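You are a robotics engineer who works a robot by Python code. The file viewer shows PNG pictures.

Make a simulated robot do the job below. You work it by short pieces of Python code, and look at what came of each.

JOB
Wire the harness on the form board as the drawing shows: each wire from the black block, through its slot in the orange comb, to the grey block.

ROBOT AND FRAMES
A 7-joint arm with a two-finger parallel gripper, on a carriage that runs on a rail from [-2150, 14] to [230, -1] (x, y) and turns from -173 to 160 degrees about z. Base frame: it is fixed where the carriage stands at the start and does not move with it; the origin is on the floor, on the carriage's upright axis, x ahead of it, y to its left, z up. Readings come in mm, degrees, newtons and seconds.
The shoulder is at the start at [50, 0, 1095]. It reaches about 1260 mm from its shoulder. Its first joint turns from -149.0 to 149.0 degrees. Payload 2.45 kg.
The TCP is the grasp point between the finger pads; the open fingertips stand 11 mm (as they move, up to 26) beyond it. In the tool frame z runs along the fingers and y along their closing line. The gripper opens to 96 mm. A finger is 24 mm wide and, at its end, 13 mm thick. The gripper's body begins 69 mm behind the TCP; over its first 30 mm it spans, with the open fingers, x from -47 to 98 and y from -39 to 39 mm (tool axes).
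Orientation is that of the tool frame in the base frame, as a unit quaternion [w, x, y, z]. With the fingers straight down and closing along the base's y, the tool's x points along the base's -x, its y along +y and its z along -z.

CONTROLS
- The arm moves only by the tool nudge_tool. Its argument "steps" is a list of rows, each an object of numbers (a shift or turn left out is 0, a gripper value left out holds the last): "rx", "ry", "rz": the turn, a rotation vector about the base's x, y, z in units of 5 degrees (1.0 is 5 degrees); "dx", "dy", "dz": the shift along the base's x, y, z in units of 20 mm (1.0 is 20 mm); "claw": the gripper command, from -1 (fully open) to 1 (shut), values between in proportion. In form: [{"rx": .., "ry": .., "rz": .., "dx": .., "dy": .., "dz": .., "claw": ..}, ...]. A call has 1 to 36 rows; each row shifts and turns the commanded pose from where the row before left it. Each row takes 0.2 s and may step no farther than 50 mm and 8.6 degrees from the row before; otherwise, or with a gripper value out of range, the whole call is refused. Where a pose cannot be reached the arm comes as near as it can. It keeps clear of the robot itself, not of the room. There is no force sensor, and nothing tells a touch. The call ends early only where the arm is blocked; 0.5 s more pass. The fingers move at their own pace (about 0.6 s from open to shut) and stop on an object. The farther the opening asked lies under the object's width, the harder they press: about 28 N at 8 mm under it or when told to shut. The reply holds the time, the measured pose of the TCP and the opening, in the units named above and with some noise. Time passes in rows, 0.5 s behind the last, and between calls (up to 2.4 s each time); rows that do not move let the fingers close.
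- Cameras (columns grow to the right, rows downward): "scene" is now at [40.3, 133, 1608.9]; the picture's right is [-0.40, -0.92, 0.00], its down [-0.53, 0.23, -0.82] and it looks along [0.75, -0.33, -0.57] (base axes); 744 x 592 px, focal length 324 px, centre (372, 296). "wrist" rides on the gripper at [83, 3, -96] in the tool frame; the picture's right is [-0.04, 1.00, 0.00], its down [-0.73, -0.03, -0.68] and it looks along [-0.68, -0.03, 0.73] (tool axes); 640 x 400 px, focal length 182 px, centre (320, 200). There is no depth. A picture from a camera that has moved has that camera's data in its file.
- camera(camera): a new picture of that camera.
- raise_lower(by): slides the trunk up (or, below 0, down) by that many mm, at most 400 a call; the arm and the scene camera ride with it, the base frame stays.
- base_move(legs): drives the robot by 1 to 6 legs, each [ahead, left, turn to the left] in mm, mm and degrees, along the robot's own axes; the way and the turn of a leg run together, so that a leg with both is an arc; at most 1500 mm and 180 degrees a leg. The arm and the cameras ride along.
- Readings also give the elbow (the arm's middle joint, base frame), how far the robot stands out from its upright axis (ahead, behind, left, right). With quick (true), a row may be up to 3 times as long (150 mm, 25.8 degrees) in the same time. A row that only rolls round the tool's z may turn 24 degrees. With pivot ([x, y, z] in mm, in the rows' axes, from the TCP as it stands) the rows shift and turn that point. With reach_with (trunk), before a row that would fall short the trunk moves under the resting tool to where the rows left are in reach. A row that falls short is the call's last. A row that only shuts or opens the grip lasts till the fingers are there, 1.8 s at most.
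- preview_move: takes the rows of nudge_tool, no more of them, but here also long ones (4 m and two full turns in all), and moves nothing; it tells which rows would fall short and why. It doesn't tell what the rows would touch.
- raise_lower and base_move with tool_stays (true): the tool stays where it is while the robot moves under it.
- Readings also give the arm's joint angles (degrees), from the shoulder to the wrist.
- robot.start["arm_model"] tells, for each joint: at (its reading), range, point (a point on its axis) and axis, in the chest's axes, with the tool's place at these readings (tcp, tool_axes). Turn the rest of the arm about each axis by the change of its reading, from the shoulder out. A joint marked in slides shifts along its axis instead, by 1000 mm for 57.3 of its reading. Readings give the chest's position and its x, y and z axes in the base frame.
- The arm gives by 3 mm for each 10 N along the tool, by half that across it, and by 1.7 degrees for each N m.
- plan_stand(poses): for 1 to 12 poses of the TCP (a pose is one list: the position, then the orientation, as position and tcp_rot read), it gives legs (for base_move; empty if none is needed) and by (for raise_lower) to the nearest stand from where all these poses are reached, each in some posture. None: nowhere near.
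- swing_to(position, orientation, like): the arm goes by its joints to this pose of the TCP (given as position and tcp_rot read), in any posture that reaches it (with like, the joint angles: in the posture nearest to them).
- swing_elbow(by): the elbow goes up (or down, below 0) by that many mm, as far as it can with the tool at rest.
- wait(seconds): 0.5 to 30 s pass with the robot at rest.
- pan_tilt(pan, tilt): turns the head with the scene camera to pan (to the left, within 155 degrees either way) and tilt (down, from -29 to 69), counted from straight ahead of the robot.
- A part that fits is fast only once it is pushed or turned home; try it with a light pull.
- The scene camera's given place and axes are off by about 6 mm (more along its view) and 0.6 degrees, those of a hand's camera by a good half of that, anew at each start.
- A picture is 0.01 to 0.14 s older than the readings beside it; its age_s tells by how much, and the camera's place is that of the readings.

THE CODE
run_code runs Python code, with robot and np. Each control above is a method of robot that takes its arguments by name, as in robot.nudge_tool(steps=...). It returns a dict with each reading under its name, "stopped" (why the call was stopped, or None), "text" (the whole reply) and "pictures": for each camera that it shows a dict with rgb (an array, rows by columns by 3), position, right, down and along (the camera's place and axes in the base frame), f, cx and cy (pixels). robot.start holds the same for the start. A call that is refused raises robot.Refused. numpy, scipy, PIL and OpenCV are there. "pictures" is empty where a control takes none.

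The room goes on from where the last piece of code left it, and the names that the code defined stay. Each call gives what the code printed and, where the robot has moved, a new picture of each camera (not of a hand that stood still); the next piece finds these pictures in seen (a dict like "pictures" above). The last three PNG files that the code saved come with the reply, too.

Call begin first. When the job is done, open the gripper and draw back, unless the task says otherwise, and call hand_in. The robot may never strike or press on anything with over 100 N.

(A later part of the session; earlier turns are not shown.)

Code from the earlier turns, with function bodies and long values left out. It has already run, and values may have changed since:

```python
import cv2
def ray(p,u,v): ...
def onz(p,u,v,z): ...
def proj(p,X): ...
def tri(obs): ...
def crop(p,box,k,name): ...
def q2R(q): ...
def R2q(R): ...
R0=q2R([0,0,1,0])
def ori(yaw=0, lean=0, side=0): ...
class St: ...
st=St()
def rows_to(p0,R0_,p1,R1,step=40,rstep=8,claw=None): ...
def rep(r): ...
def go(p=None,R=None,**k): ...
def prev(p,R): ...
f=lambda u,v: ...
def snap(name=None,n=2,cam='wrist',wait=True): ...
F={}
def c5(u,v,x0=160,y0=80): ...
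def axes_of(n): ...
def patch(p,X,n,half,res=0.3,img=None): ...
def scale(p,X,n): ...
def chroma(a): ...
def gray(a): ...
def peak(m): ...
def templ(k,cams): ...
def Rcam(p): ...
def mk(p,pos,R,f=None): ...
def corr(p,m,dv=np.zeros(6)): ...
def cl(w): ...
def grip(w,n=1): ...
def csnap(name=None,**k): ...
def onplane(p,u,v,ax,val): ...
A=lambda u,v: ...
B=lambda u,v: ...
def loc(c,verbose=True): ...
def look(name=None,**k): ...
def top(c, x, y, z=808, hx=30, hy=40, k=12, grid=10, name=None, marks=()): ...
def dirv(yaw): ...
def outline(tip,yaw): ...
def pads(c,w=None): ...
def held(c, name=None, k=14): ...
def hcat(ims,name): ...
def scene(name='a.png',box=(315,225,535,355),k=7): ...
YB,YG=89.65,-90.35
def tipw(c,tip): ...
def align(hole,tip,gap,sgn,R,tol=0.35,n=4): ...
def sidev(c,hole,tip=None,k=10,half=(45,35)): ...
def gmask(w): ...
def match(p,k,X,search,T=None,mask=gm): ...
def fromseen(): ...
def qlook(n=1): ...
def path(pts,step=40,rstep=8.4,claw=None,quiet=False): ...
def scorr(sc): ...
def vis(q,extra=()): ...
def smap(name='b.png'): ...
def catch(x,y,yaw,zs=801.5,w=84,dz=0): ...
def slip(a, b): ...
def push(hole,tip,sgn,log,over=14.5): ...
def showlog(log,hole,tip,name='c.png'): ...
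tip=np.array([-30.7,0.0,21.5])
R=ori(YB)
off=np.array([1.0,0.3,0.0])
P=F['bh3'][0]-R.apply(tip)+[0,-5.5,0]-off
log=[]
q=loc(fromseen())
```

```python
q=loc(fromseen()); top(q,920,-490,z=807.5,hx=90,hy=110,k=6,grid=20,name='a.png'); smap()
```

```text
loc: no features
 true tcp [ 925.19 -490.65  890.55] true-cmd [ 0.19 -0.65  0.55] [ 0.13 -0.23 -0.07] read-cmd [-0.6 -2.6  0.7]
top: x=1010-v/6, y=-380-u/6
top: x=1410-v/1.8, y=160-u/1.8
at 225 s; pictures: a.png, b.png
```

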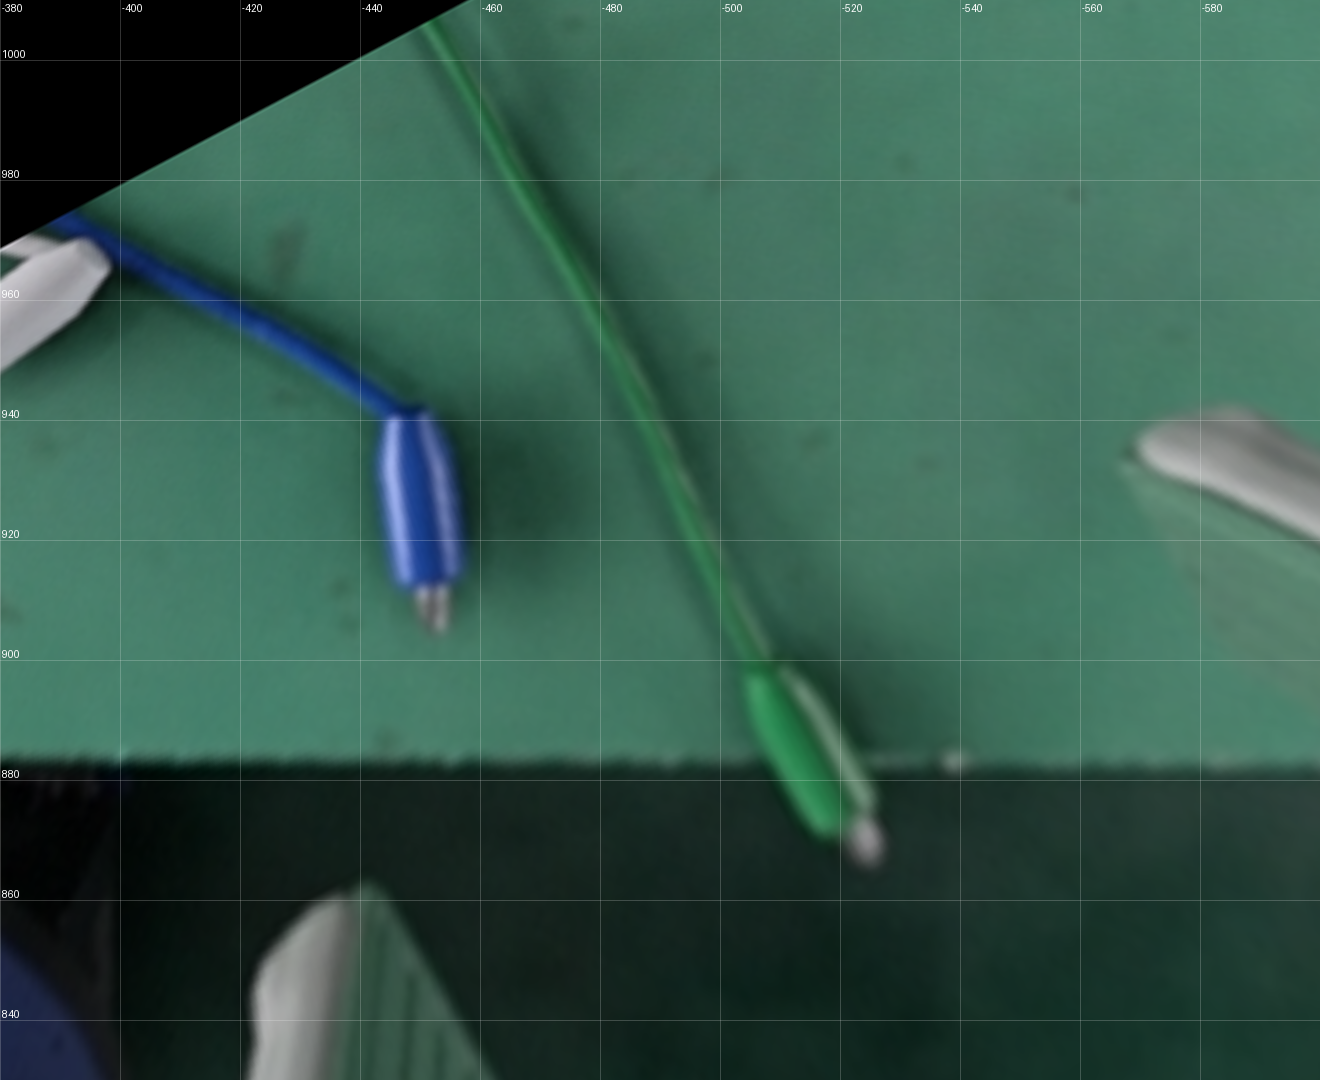

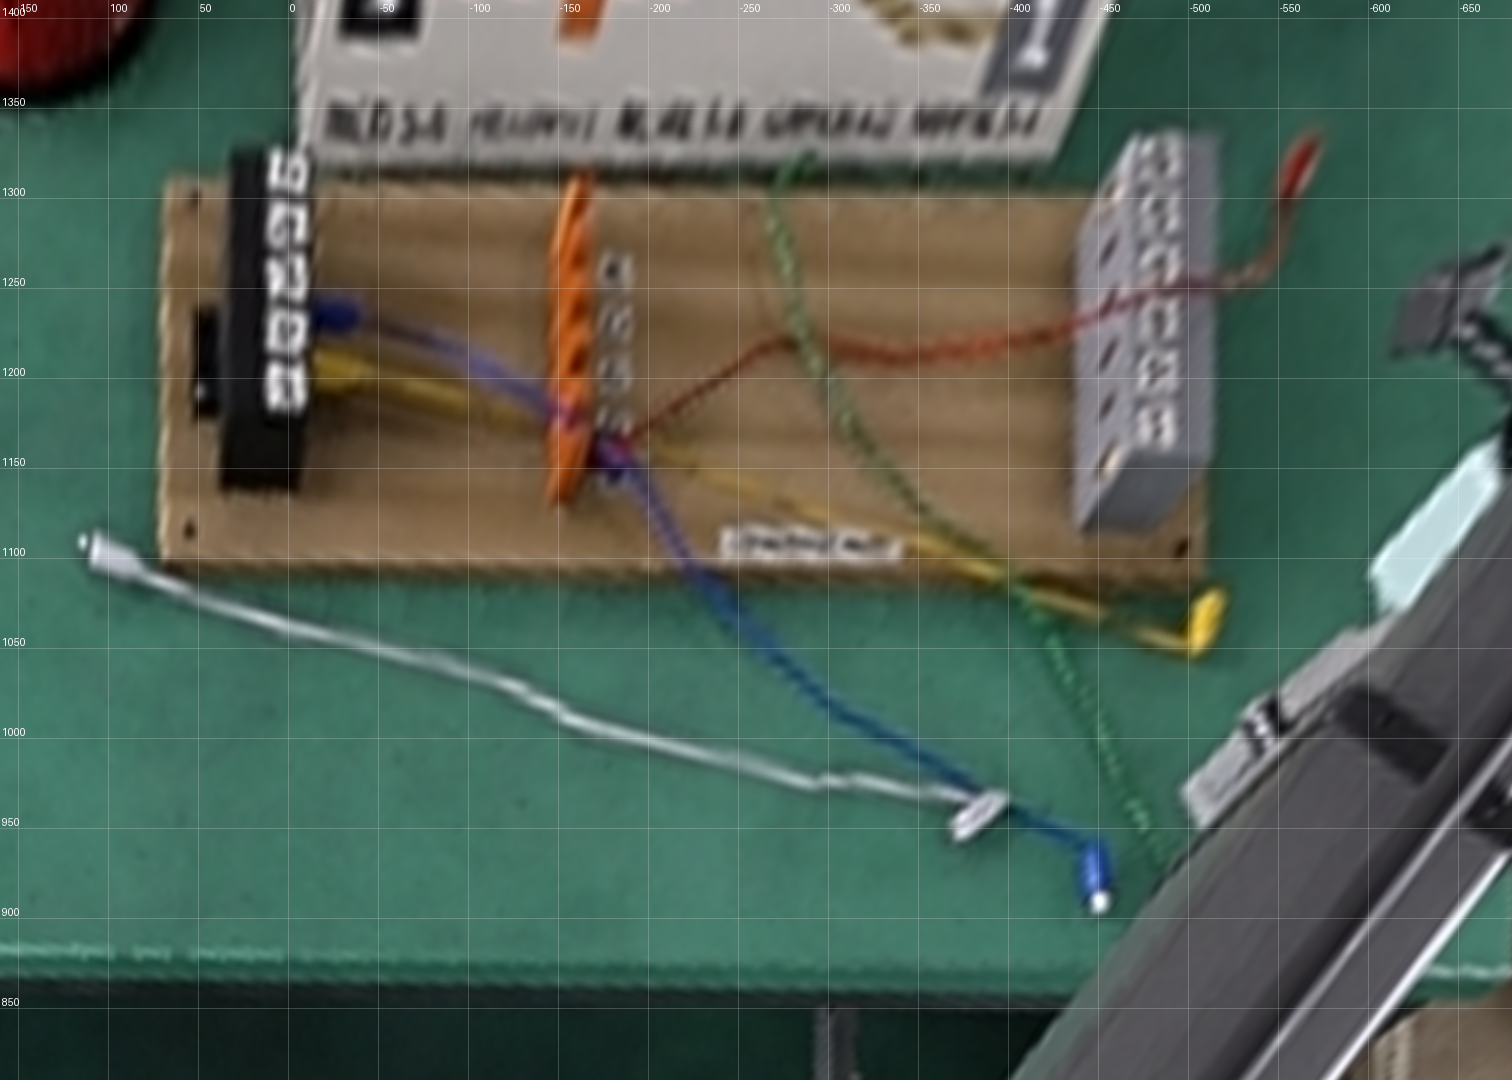

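```python
def catch(x,y,yaw,zs=801.5,w=84,dz=0):
    z=zs+28+dz; low=np.interp(w,[30,50,70,84],[0,1,4,6])
    return [('set',w),([x,y,z+16],ori(yaw,0),48),('hold',1),([x,y,z-low],None,24),('hold',1),('set',0),([x,y,z+1e-3],None,3.5),('w',0),('hold',1)]
path(catch(887.7,-512.5,-152,w=62))
```

```text
t 230.2 pos [888.2, -513.2, 830.9] err [ 0.5 -0.7  1.4] rerr [ 0.17 -0.19  0.02] grip 11.2 stop None
at 231 s; pictures: scene, wrist
```

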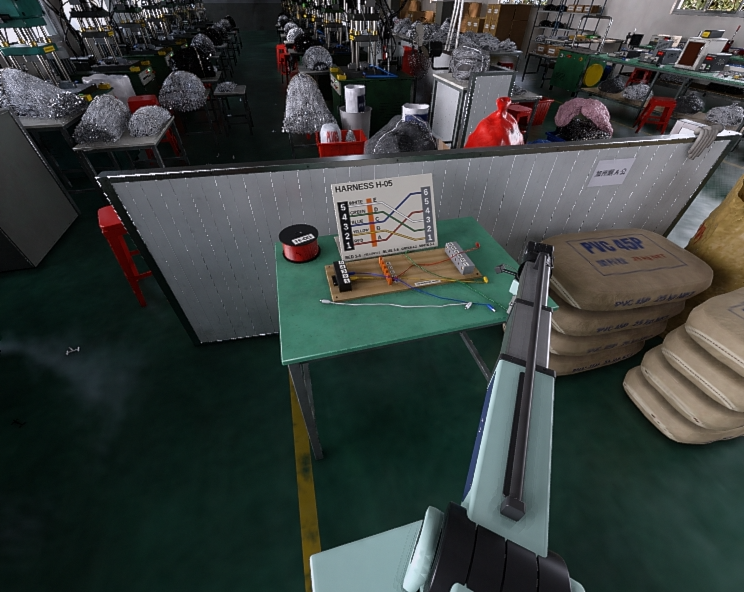

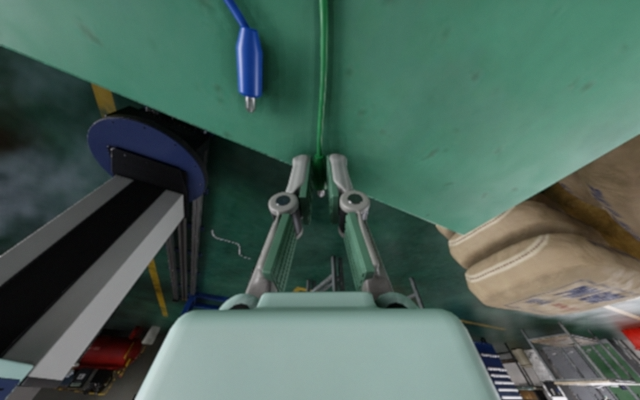

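```python
q=loc(fromseen()); vis(q); smap()
```

```text
loc: no features
 true tcp [ 888.42 -512.65  831.  ] true-cmd [ 0.72 -0.15  1.5 ] [ 0.13 -0.19 -0.07] read-cmd [ 0.5 -0.7  1.4]
top: x=1410-v/1.8, y=160-u/1.8
at 231 s; pictures: a.png, b.png
```

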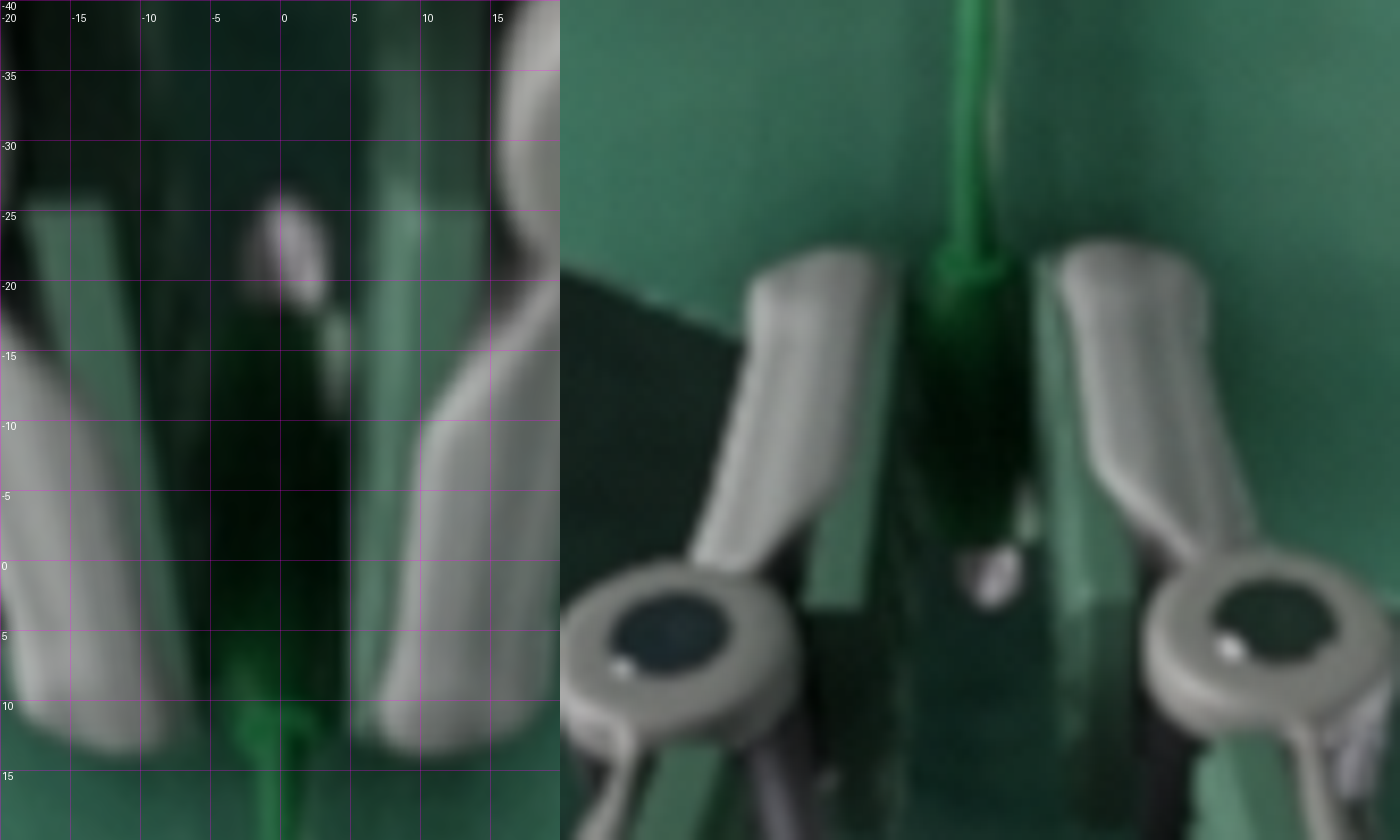

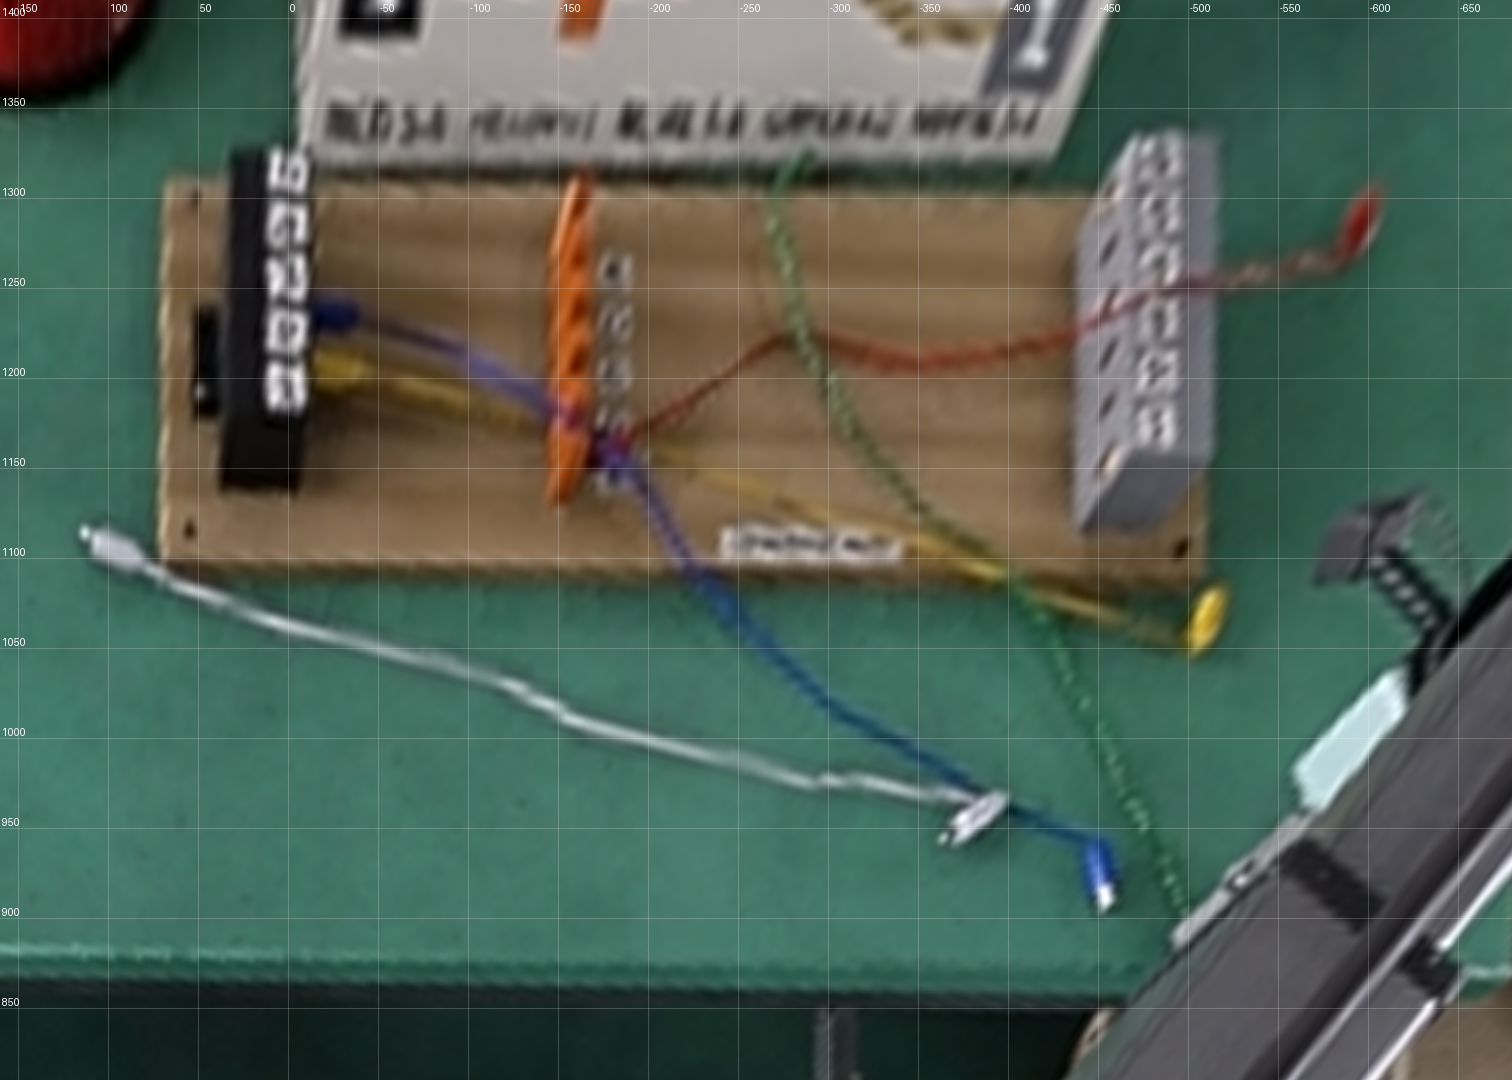

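```python
path([('set',17),('hold',1),(st.p+dirv(-152)*2+[0,0,-2.2],None,5),('hold',2),('w',0),('hold',1)])
```

```text
t 236.0 pos [887.2, -514.1, 828.7] err [ 1.27 -0.66  1.4 ] rerr [ 0.17 -0.19  0.02] grip 11.2 stop None
at 236 s; pictures: scene, wrist
```

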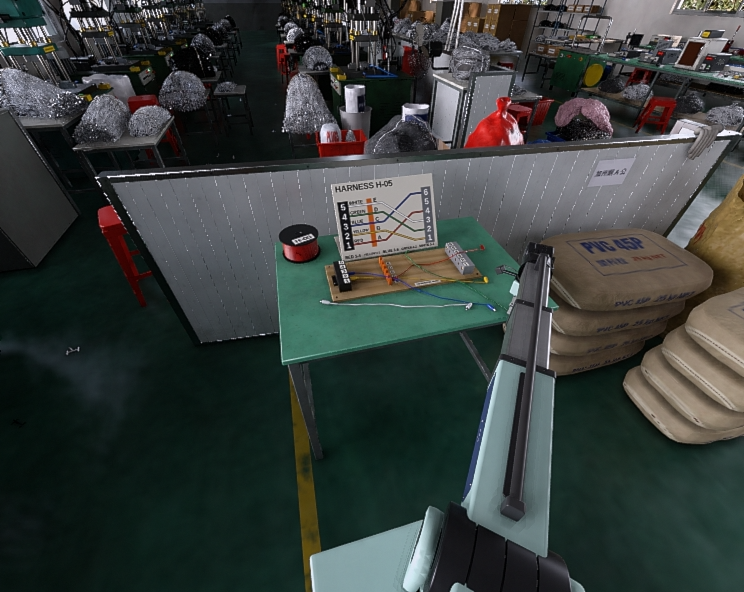

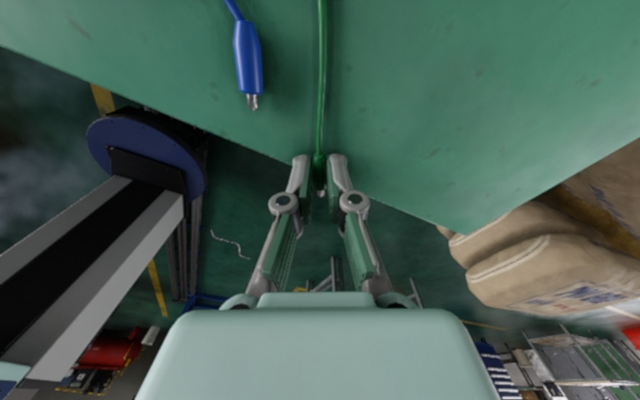

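```python
q=loc(fromseen()); vis(q)
```

```text
loc: no features
 true tcp [ 887.1  -514.36  828.97] true-cmd [ 1.17 -0.92  1.67] [ 0.17 -0.04 -0.17] read-cmd [ 1.27 -0.66  1.4 ]
at 236 s; pictures: a.png
```

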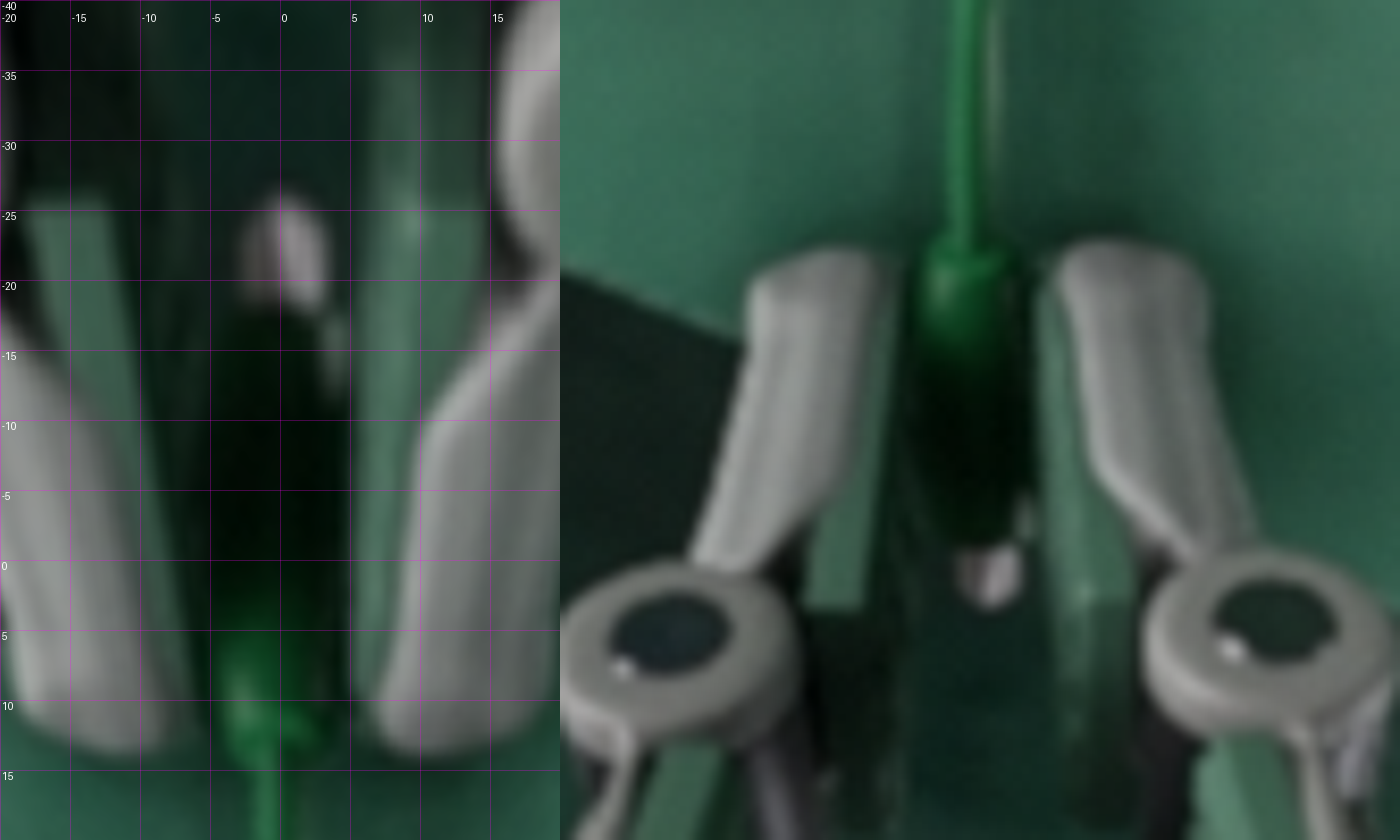

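```python
SH=np.array([274.5,-1,1095.3])
def reach(p,R):
    z=R.apply([0,0,1]); d=np.array(p)-216.6*z-SH; L=np.linalg.norm(d)
    return round(L,1), round(np.degrees(np.arccos(d@z/L)),1)
for p_ in ([1020,-420,1240],[1050,-535,1280]): print(reach(p_,R0))
tip=np.array([-26.3,0.1,21.7]); R=ori(YB); off=np.array([1.0,-0.3,0.2])
P=F['bh4'][0]-R.apply(tip)+[0,-6,0]-off
path([(st.p+[5,3,30],None,30),([960,-470,950],ori(-135,0),48),([1000,-400,1120],ori(-105,0),45),([1030,-430,1230],ori(-80,0),30),([1050,-535,1275],ori(-55,0),35),('roll',125),('hold',2)])
log=[qlook()]
path([([1120,-330,1130],R,45),([P[0],P[1]-4,925],R,45),(P+[0,-1,16],R,42),(P,R,16)])
```

```text
(np.float64(928.4), np.float64(112.9))
(np.float64(1023.5), np.float64(113.1))
t 245.1 pos [1049.6, -535.3, 1275.5] err [-0.4 -0.3  0.5] rerr [-0.07  0.09 -0.11] grip 11.2 stop None
 loc: no features
 true tcp [1050.16 -533.71 1274.18] true-cmd [ 0.16  1.29 -0.82] [-0.01  0.06 -0.43] read-cmd [-0.4 -0.3  0.5]
t 250.5 pos [1222.4, -34.4, 857.4] err [-0.25  0.02 -0.77] rerr [0.   0.16 0.03] grip 11.2 stop None
at 251 s; pictures: scene, wrist
```

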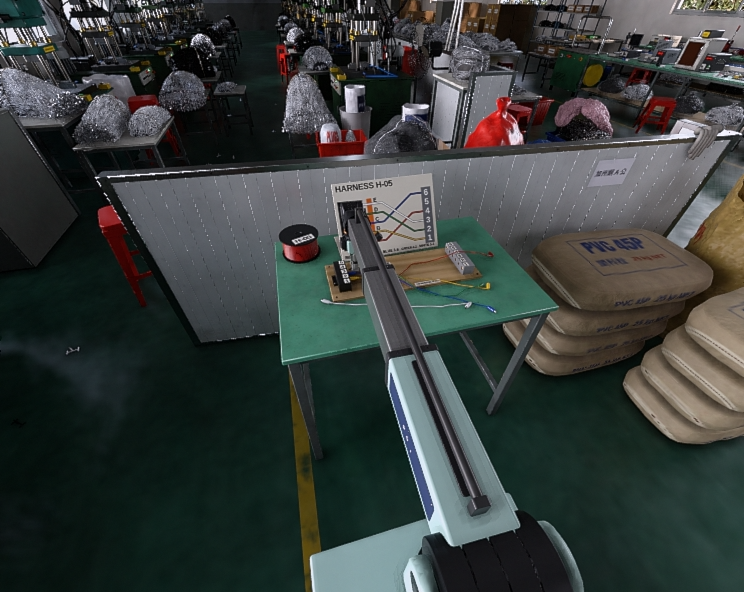

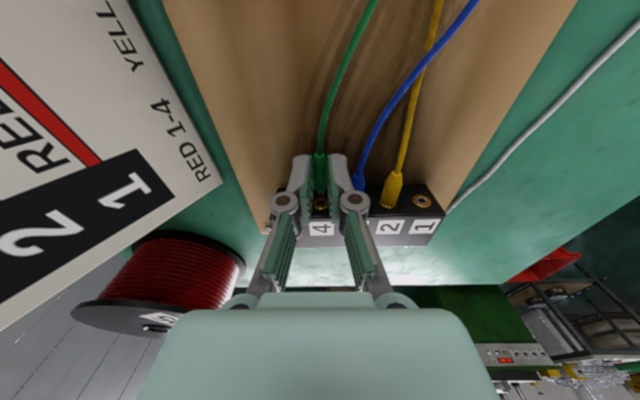

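```python
q=loc(fromseen()); print(F['bh4'][0]-tipw(q,tip)); hcat([held(log[0]),held(q),sidev(q,'bh4',tip,k=8)],'a.png'); smap()
```

```text
loc 3 ['bl1', 'bl2', 'bl4'] d [-0.39 -0.17 -0.73 -0.03  0.01  0.01] maxres 0.01
 true tcp [1223.29  -33.9   857.4 ] true-cmd [ 0.64  0.52 -0.78] [ 0.07  0.15 -0.27] read-cmd [-0.25  0.02 -0.77]
[0.3  5.15 0.94]
top: x=1410-v/1.8, y=160-u/1.8
at 251 s; pictures: a.png, b.png
```

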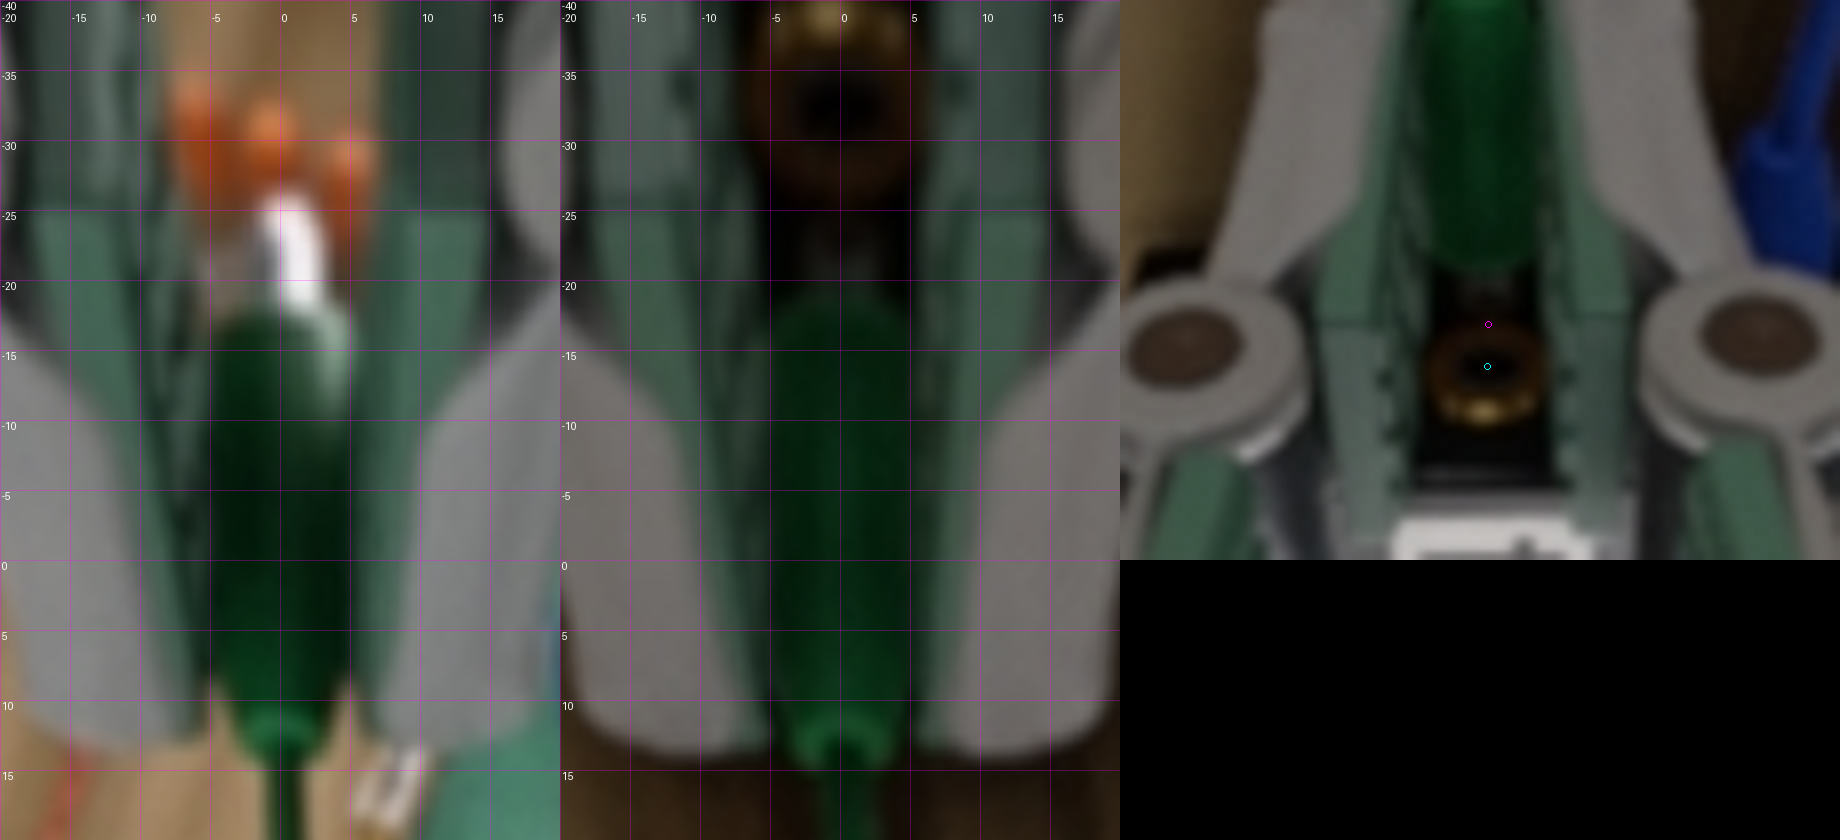

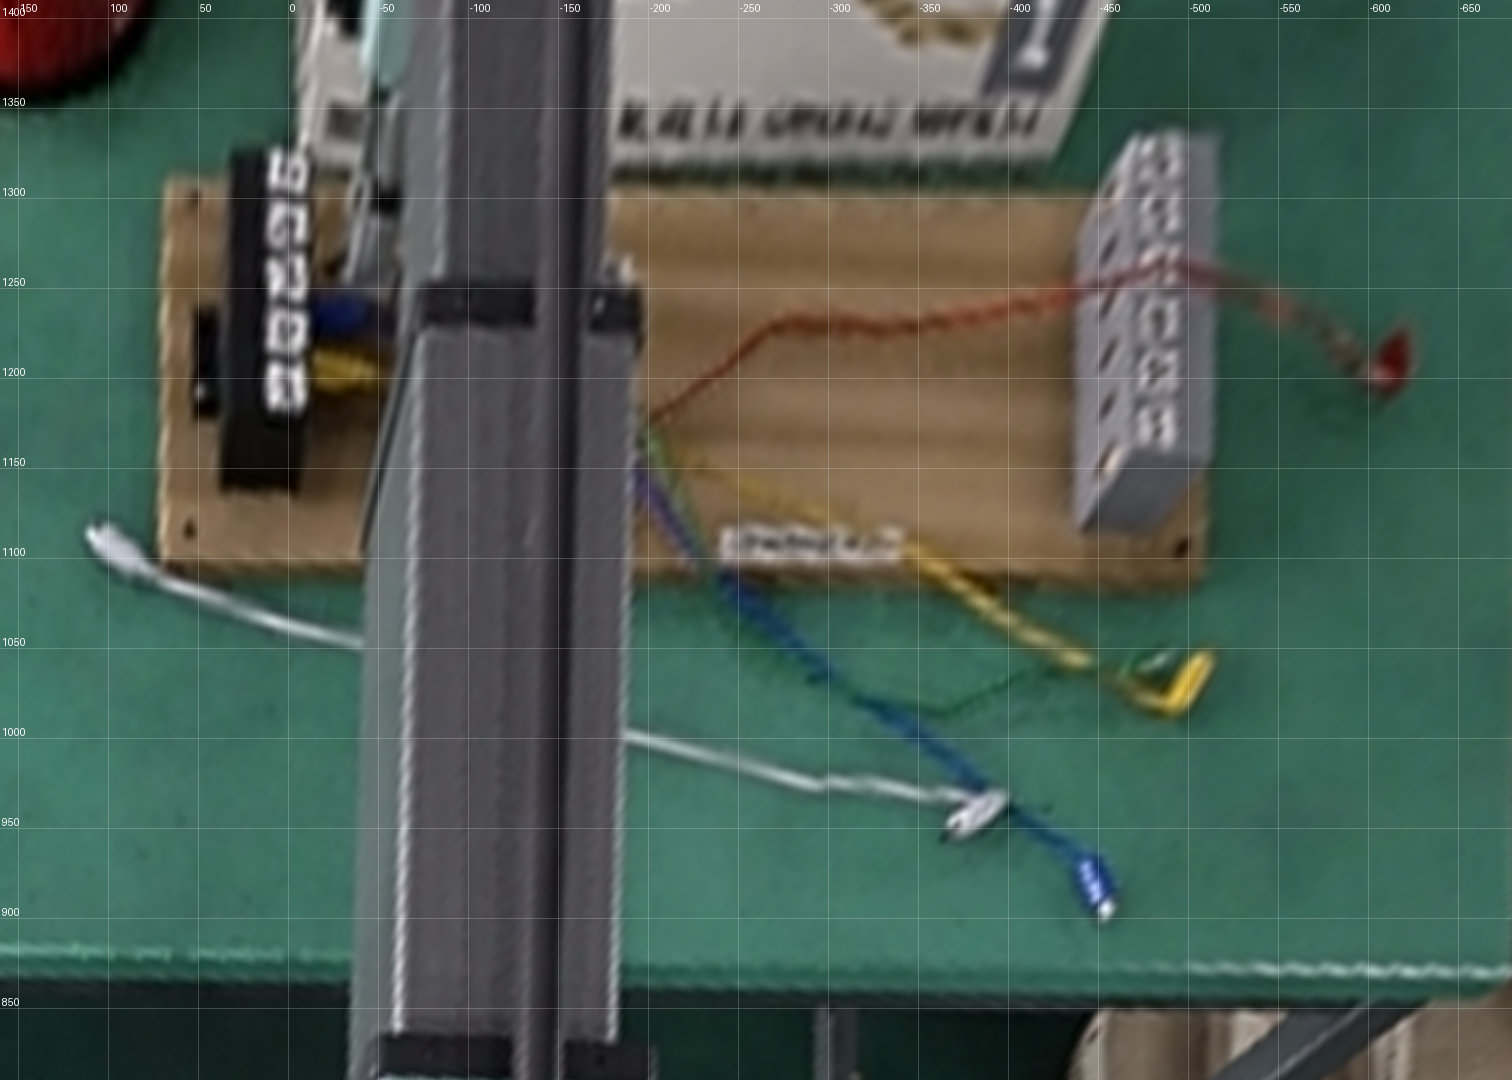

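```python
def push(hole,tip,sgn,log,over=16,q=None):
    H=F[hole][0]
    for i in range(3):
        if q is None or i>0: q=qlook()
        log.append(q); e=H+[0,-sgn*5,0]-tipw(q,tip); print('  tip err',e)
        if q['nf']<2: raise RuntimeError('no features')
        if np.abs(e[[0,2]]).max()<1.6 and abs(e[1])<3: break
        path([(st.p+e,None,4)],quiet=True)
    else: raise RuntimeError('not aligned')
    q0=q; p0=st.p+e
    path([(p0,None,4),(p0+[0,sgn*(5+over),0],None,4)],quiet=True)
    for i in range(2):
        q=qlook(); log.append(q); d=sgn*(tipw(q,tip)-H)[1]; sl=slip(q0,q); print('  depth',d,'slip',sl,'lat',H-tipw(q,tip))
        if d>10.4 or d<4 or i==1: break
        path([(st.p+[0,sgn*2.5,0],None,3)],quiet=True)
    if d-max(sl[0],0)<9.6: raise RuntimeError('not home')
    ph=np.array([st.p[0],p0[1]+sgn*(5+d-0.3),st.p[2]])
    path([(ph,None,4),(ph+[0,-sgn*2.2,0],None,4)],quiet=True)
    q=qlook(); log.append(q); d2=sgn*(tipw(q,tip)-H)[1]; print('  depth under pull',d2)
    if d2<d-1.4: raise RuntimeError('came out')
    return ph
log=[]
try:
    ph=push('bh4',tip,1,log,q=q)
    path([(ph,None,4),('w',17.5),(ph+[0,0,30],None,15),(ph+[-20,10,60],None,48),('set',50),([1100,75,900],ori(65,0),48)])
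finally:
    showlog(log,'bh4',tip)
```

```text
tip err [0.3  0.15 0.94]
 loc 2 ['bl1', 'bl2'] d [ 0.69 -0.32 -0.59 -0.03 -0.03 -0.01] maxres 0.01
 true tcp [1223.88  -16.78  858.51] true-cmd [ 0.93 -3.52 -0.61] [-0.43  0.31 -0.12] read-cmd [ 0.05 -3.53 -1.02]
  depth 11.771417517220197 slip (np.float64(0.10625), 0.9797847270965576) lat [ -0.17 -11.77   0.06]
 loc 2 ['bl1', 'bl2'] d [ 0.34  0.35 -0.41 -0.   -0.03 -0.02] maxres 0.02
 true tcp [1223.84  -17.1   858.34] true-cmd [ 0.9   2.89 -0.78] [ 0.16  0.28 -0.1 ] read-cmd [ 0.05  2.99 -1.22]
  depth under pull 11.6791699344043
t 261.5 pos [1100.8, 77.5, 898.2] err [ 0.8  2.5 -1.8] rerr [-0.12  0.19 -0.07] grip 49.9 stop None
at 262 s; pictures: scene, wrist, c.png
```

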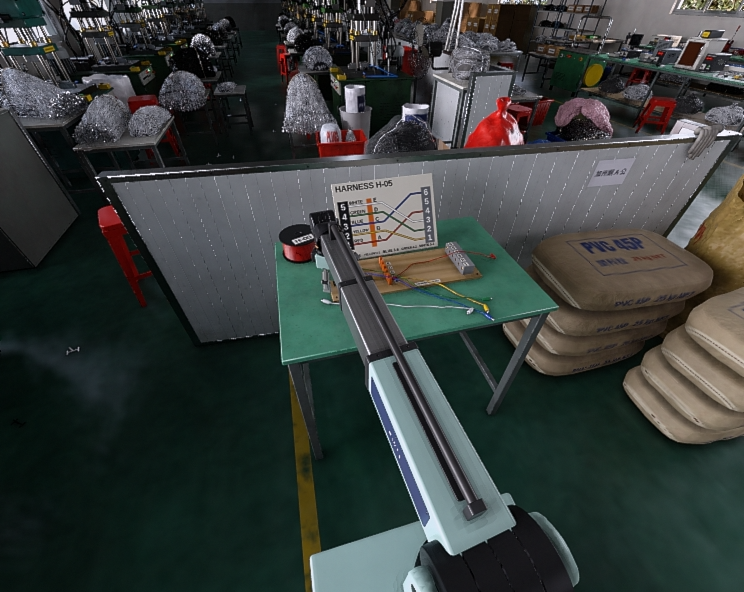

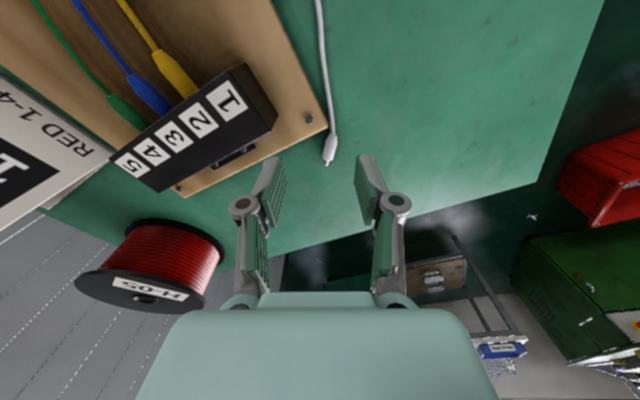

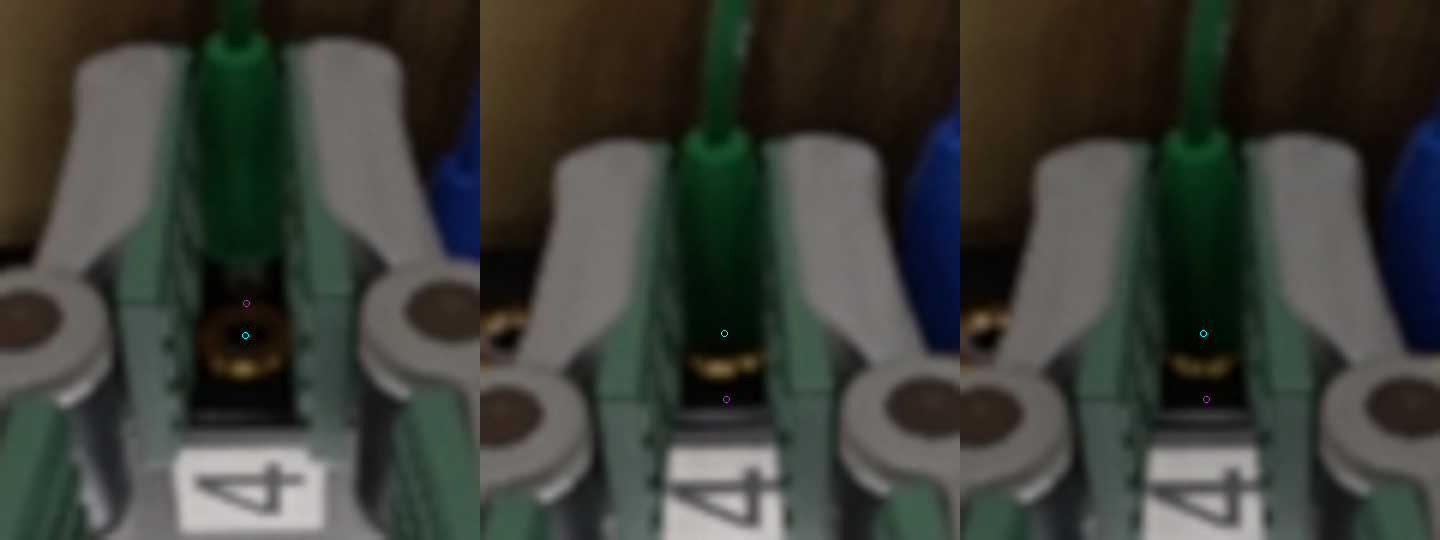

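```python
q=loc(fromseen()); top(q,1100,85,z=807.5,hx=60,hy=80,k=8,grid=10,name='a.png'); smap()
```

```text
loc 5 ['bl1', 'bl2', 'bl3', 'bl4', 'bl5'] d [ 0.16 -1.14 -0.54 -0.04 -0.    0.12] maxres 0.39
 true tcp [1101.86   76.5   898.06] true-cmd [ 1.86  1.5  -1.94] [-0.14  0.09 -0.21] read-cmd [ 0.8  2.5 -1.8]
top: x=1160-v/8, y=165-u/8
top: x=1410-v/1.8, y=160-u/1.8
at 262 s; pictures: a.png, b.png
```

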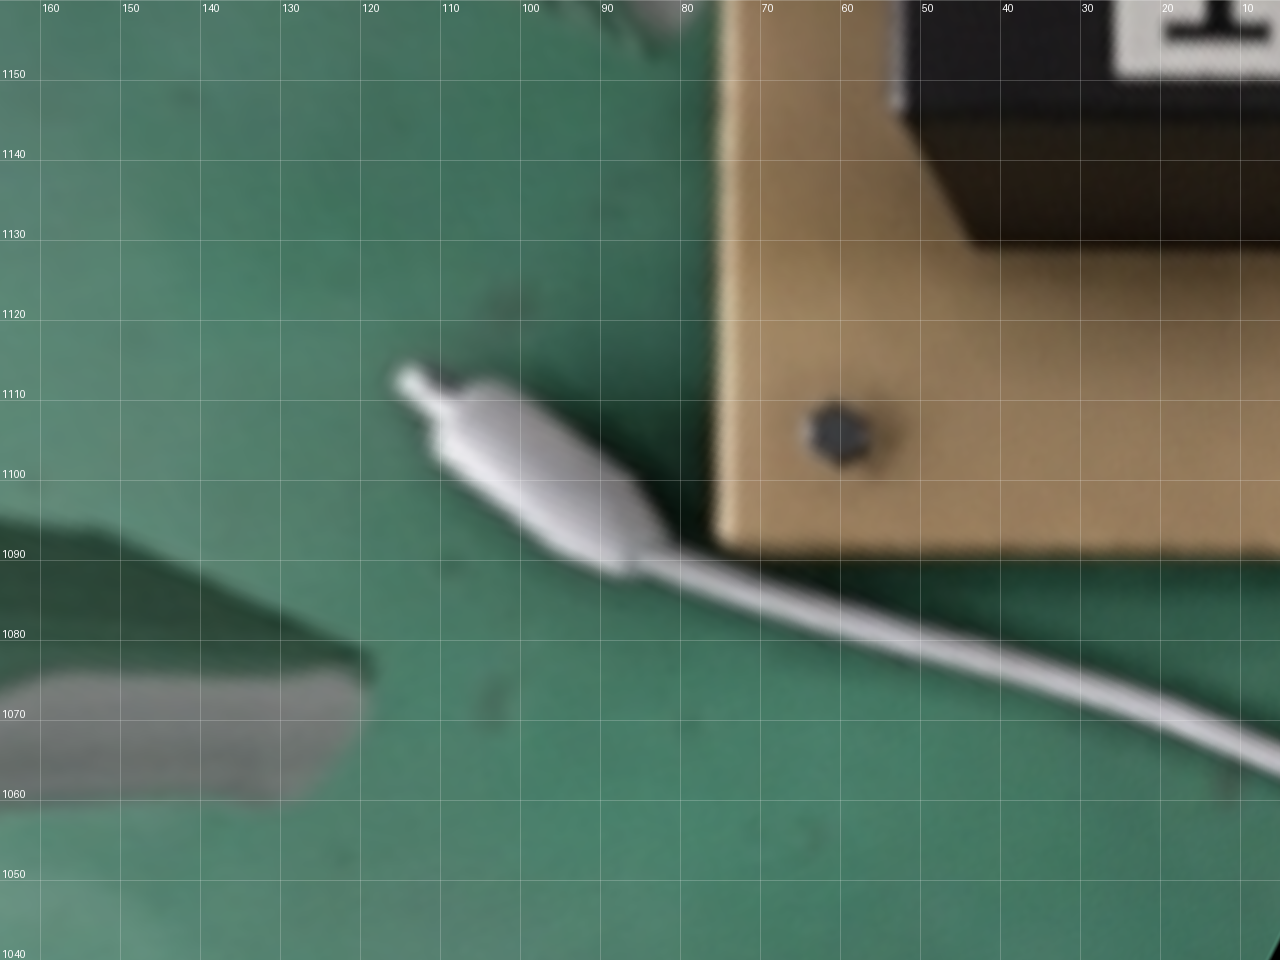

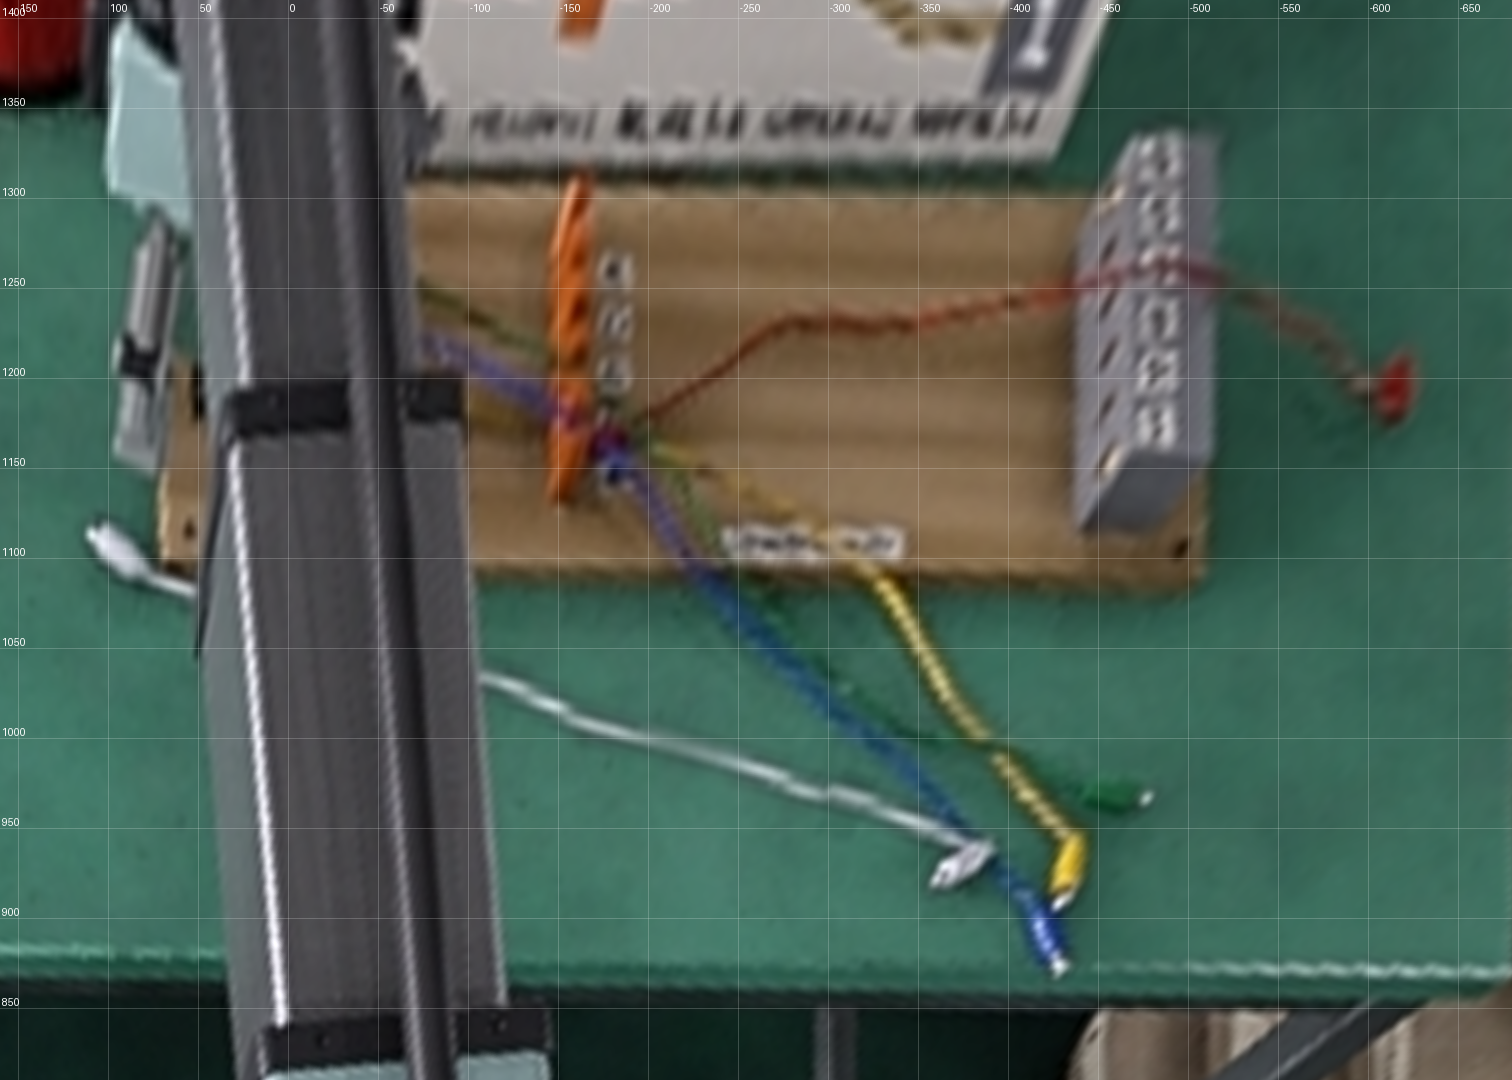

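```python
path(catch(1097.6,95.5,74,w=32,dz=-0.3))
```

```text
t 267.5 pos [1097.4, 95.4, 828.5] err [-0.2 -0.1 -0.7] rerr [-0.02  0.41 -0.1 ] grip 11.3 stop None
at 268 s; pictures: scene, wrist
```

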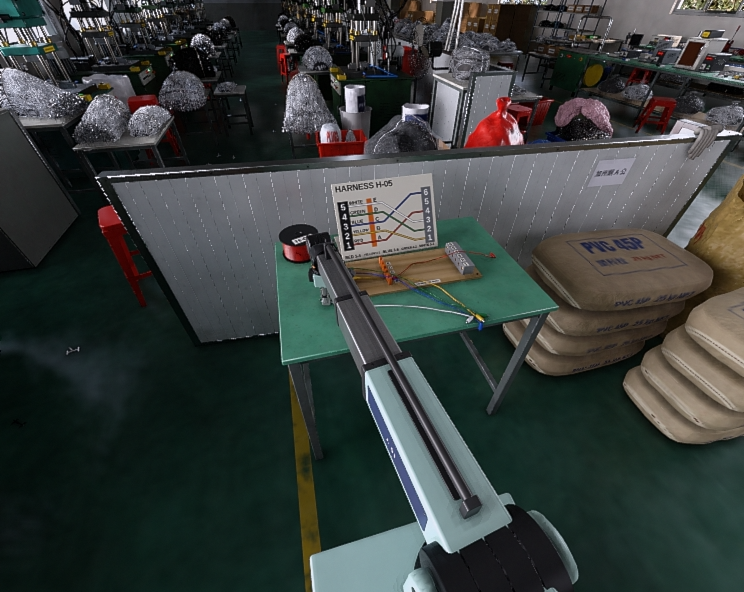

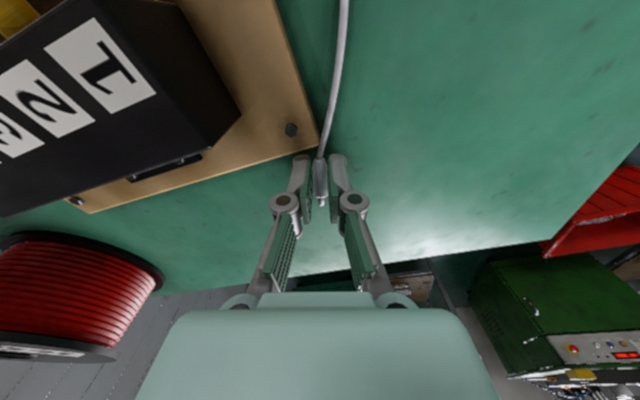

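```python
q=loc(fromseen()); vis(q); smap()
```

```text
loc 2 ['bl1', 'bl2'] d [ 0.07 -1.23 -0.99 -0.01  0.05  0.01] maxres 0.01
 true tcp [1099.51   94.93  828.16] true-cmd [ 1.91 -0.57 -1.04] [-0.12  0.26 -0.23] read-cmd [-0.2 -0.1 -0.7]
top: x=1410-v/1.8, y=160-u/1.8
at 268 s; pictures: a.png, b.png
```

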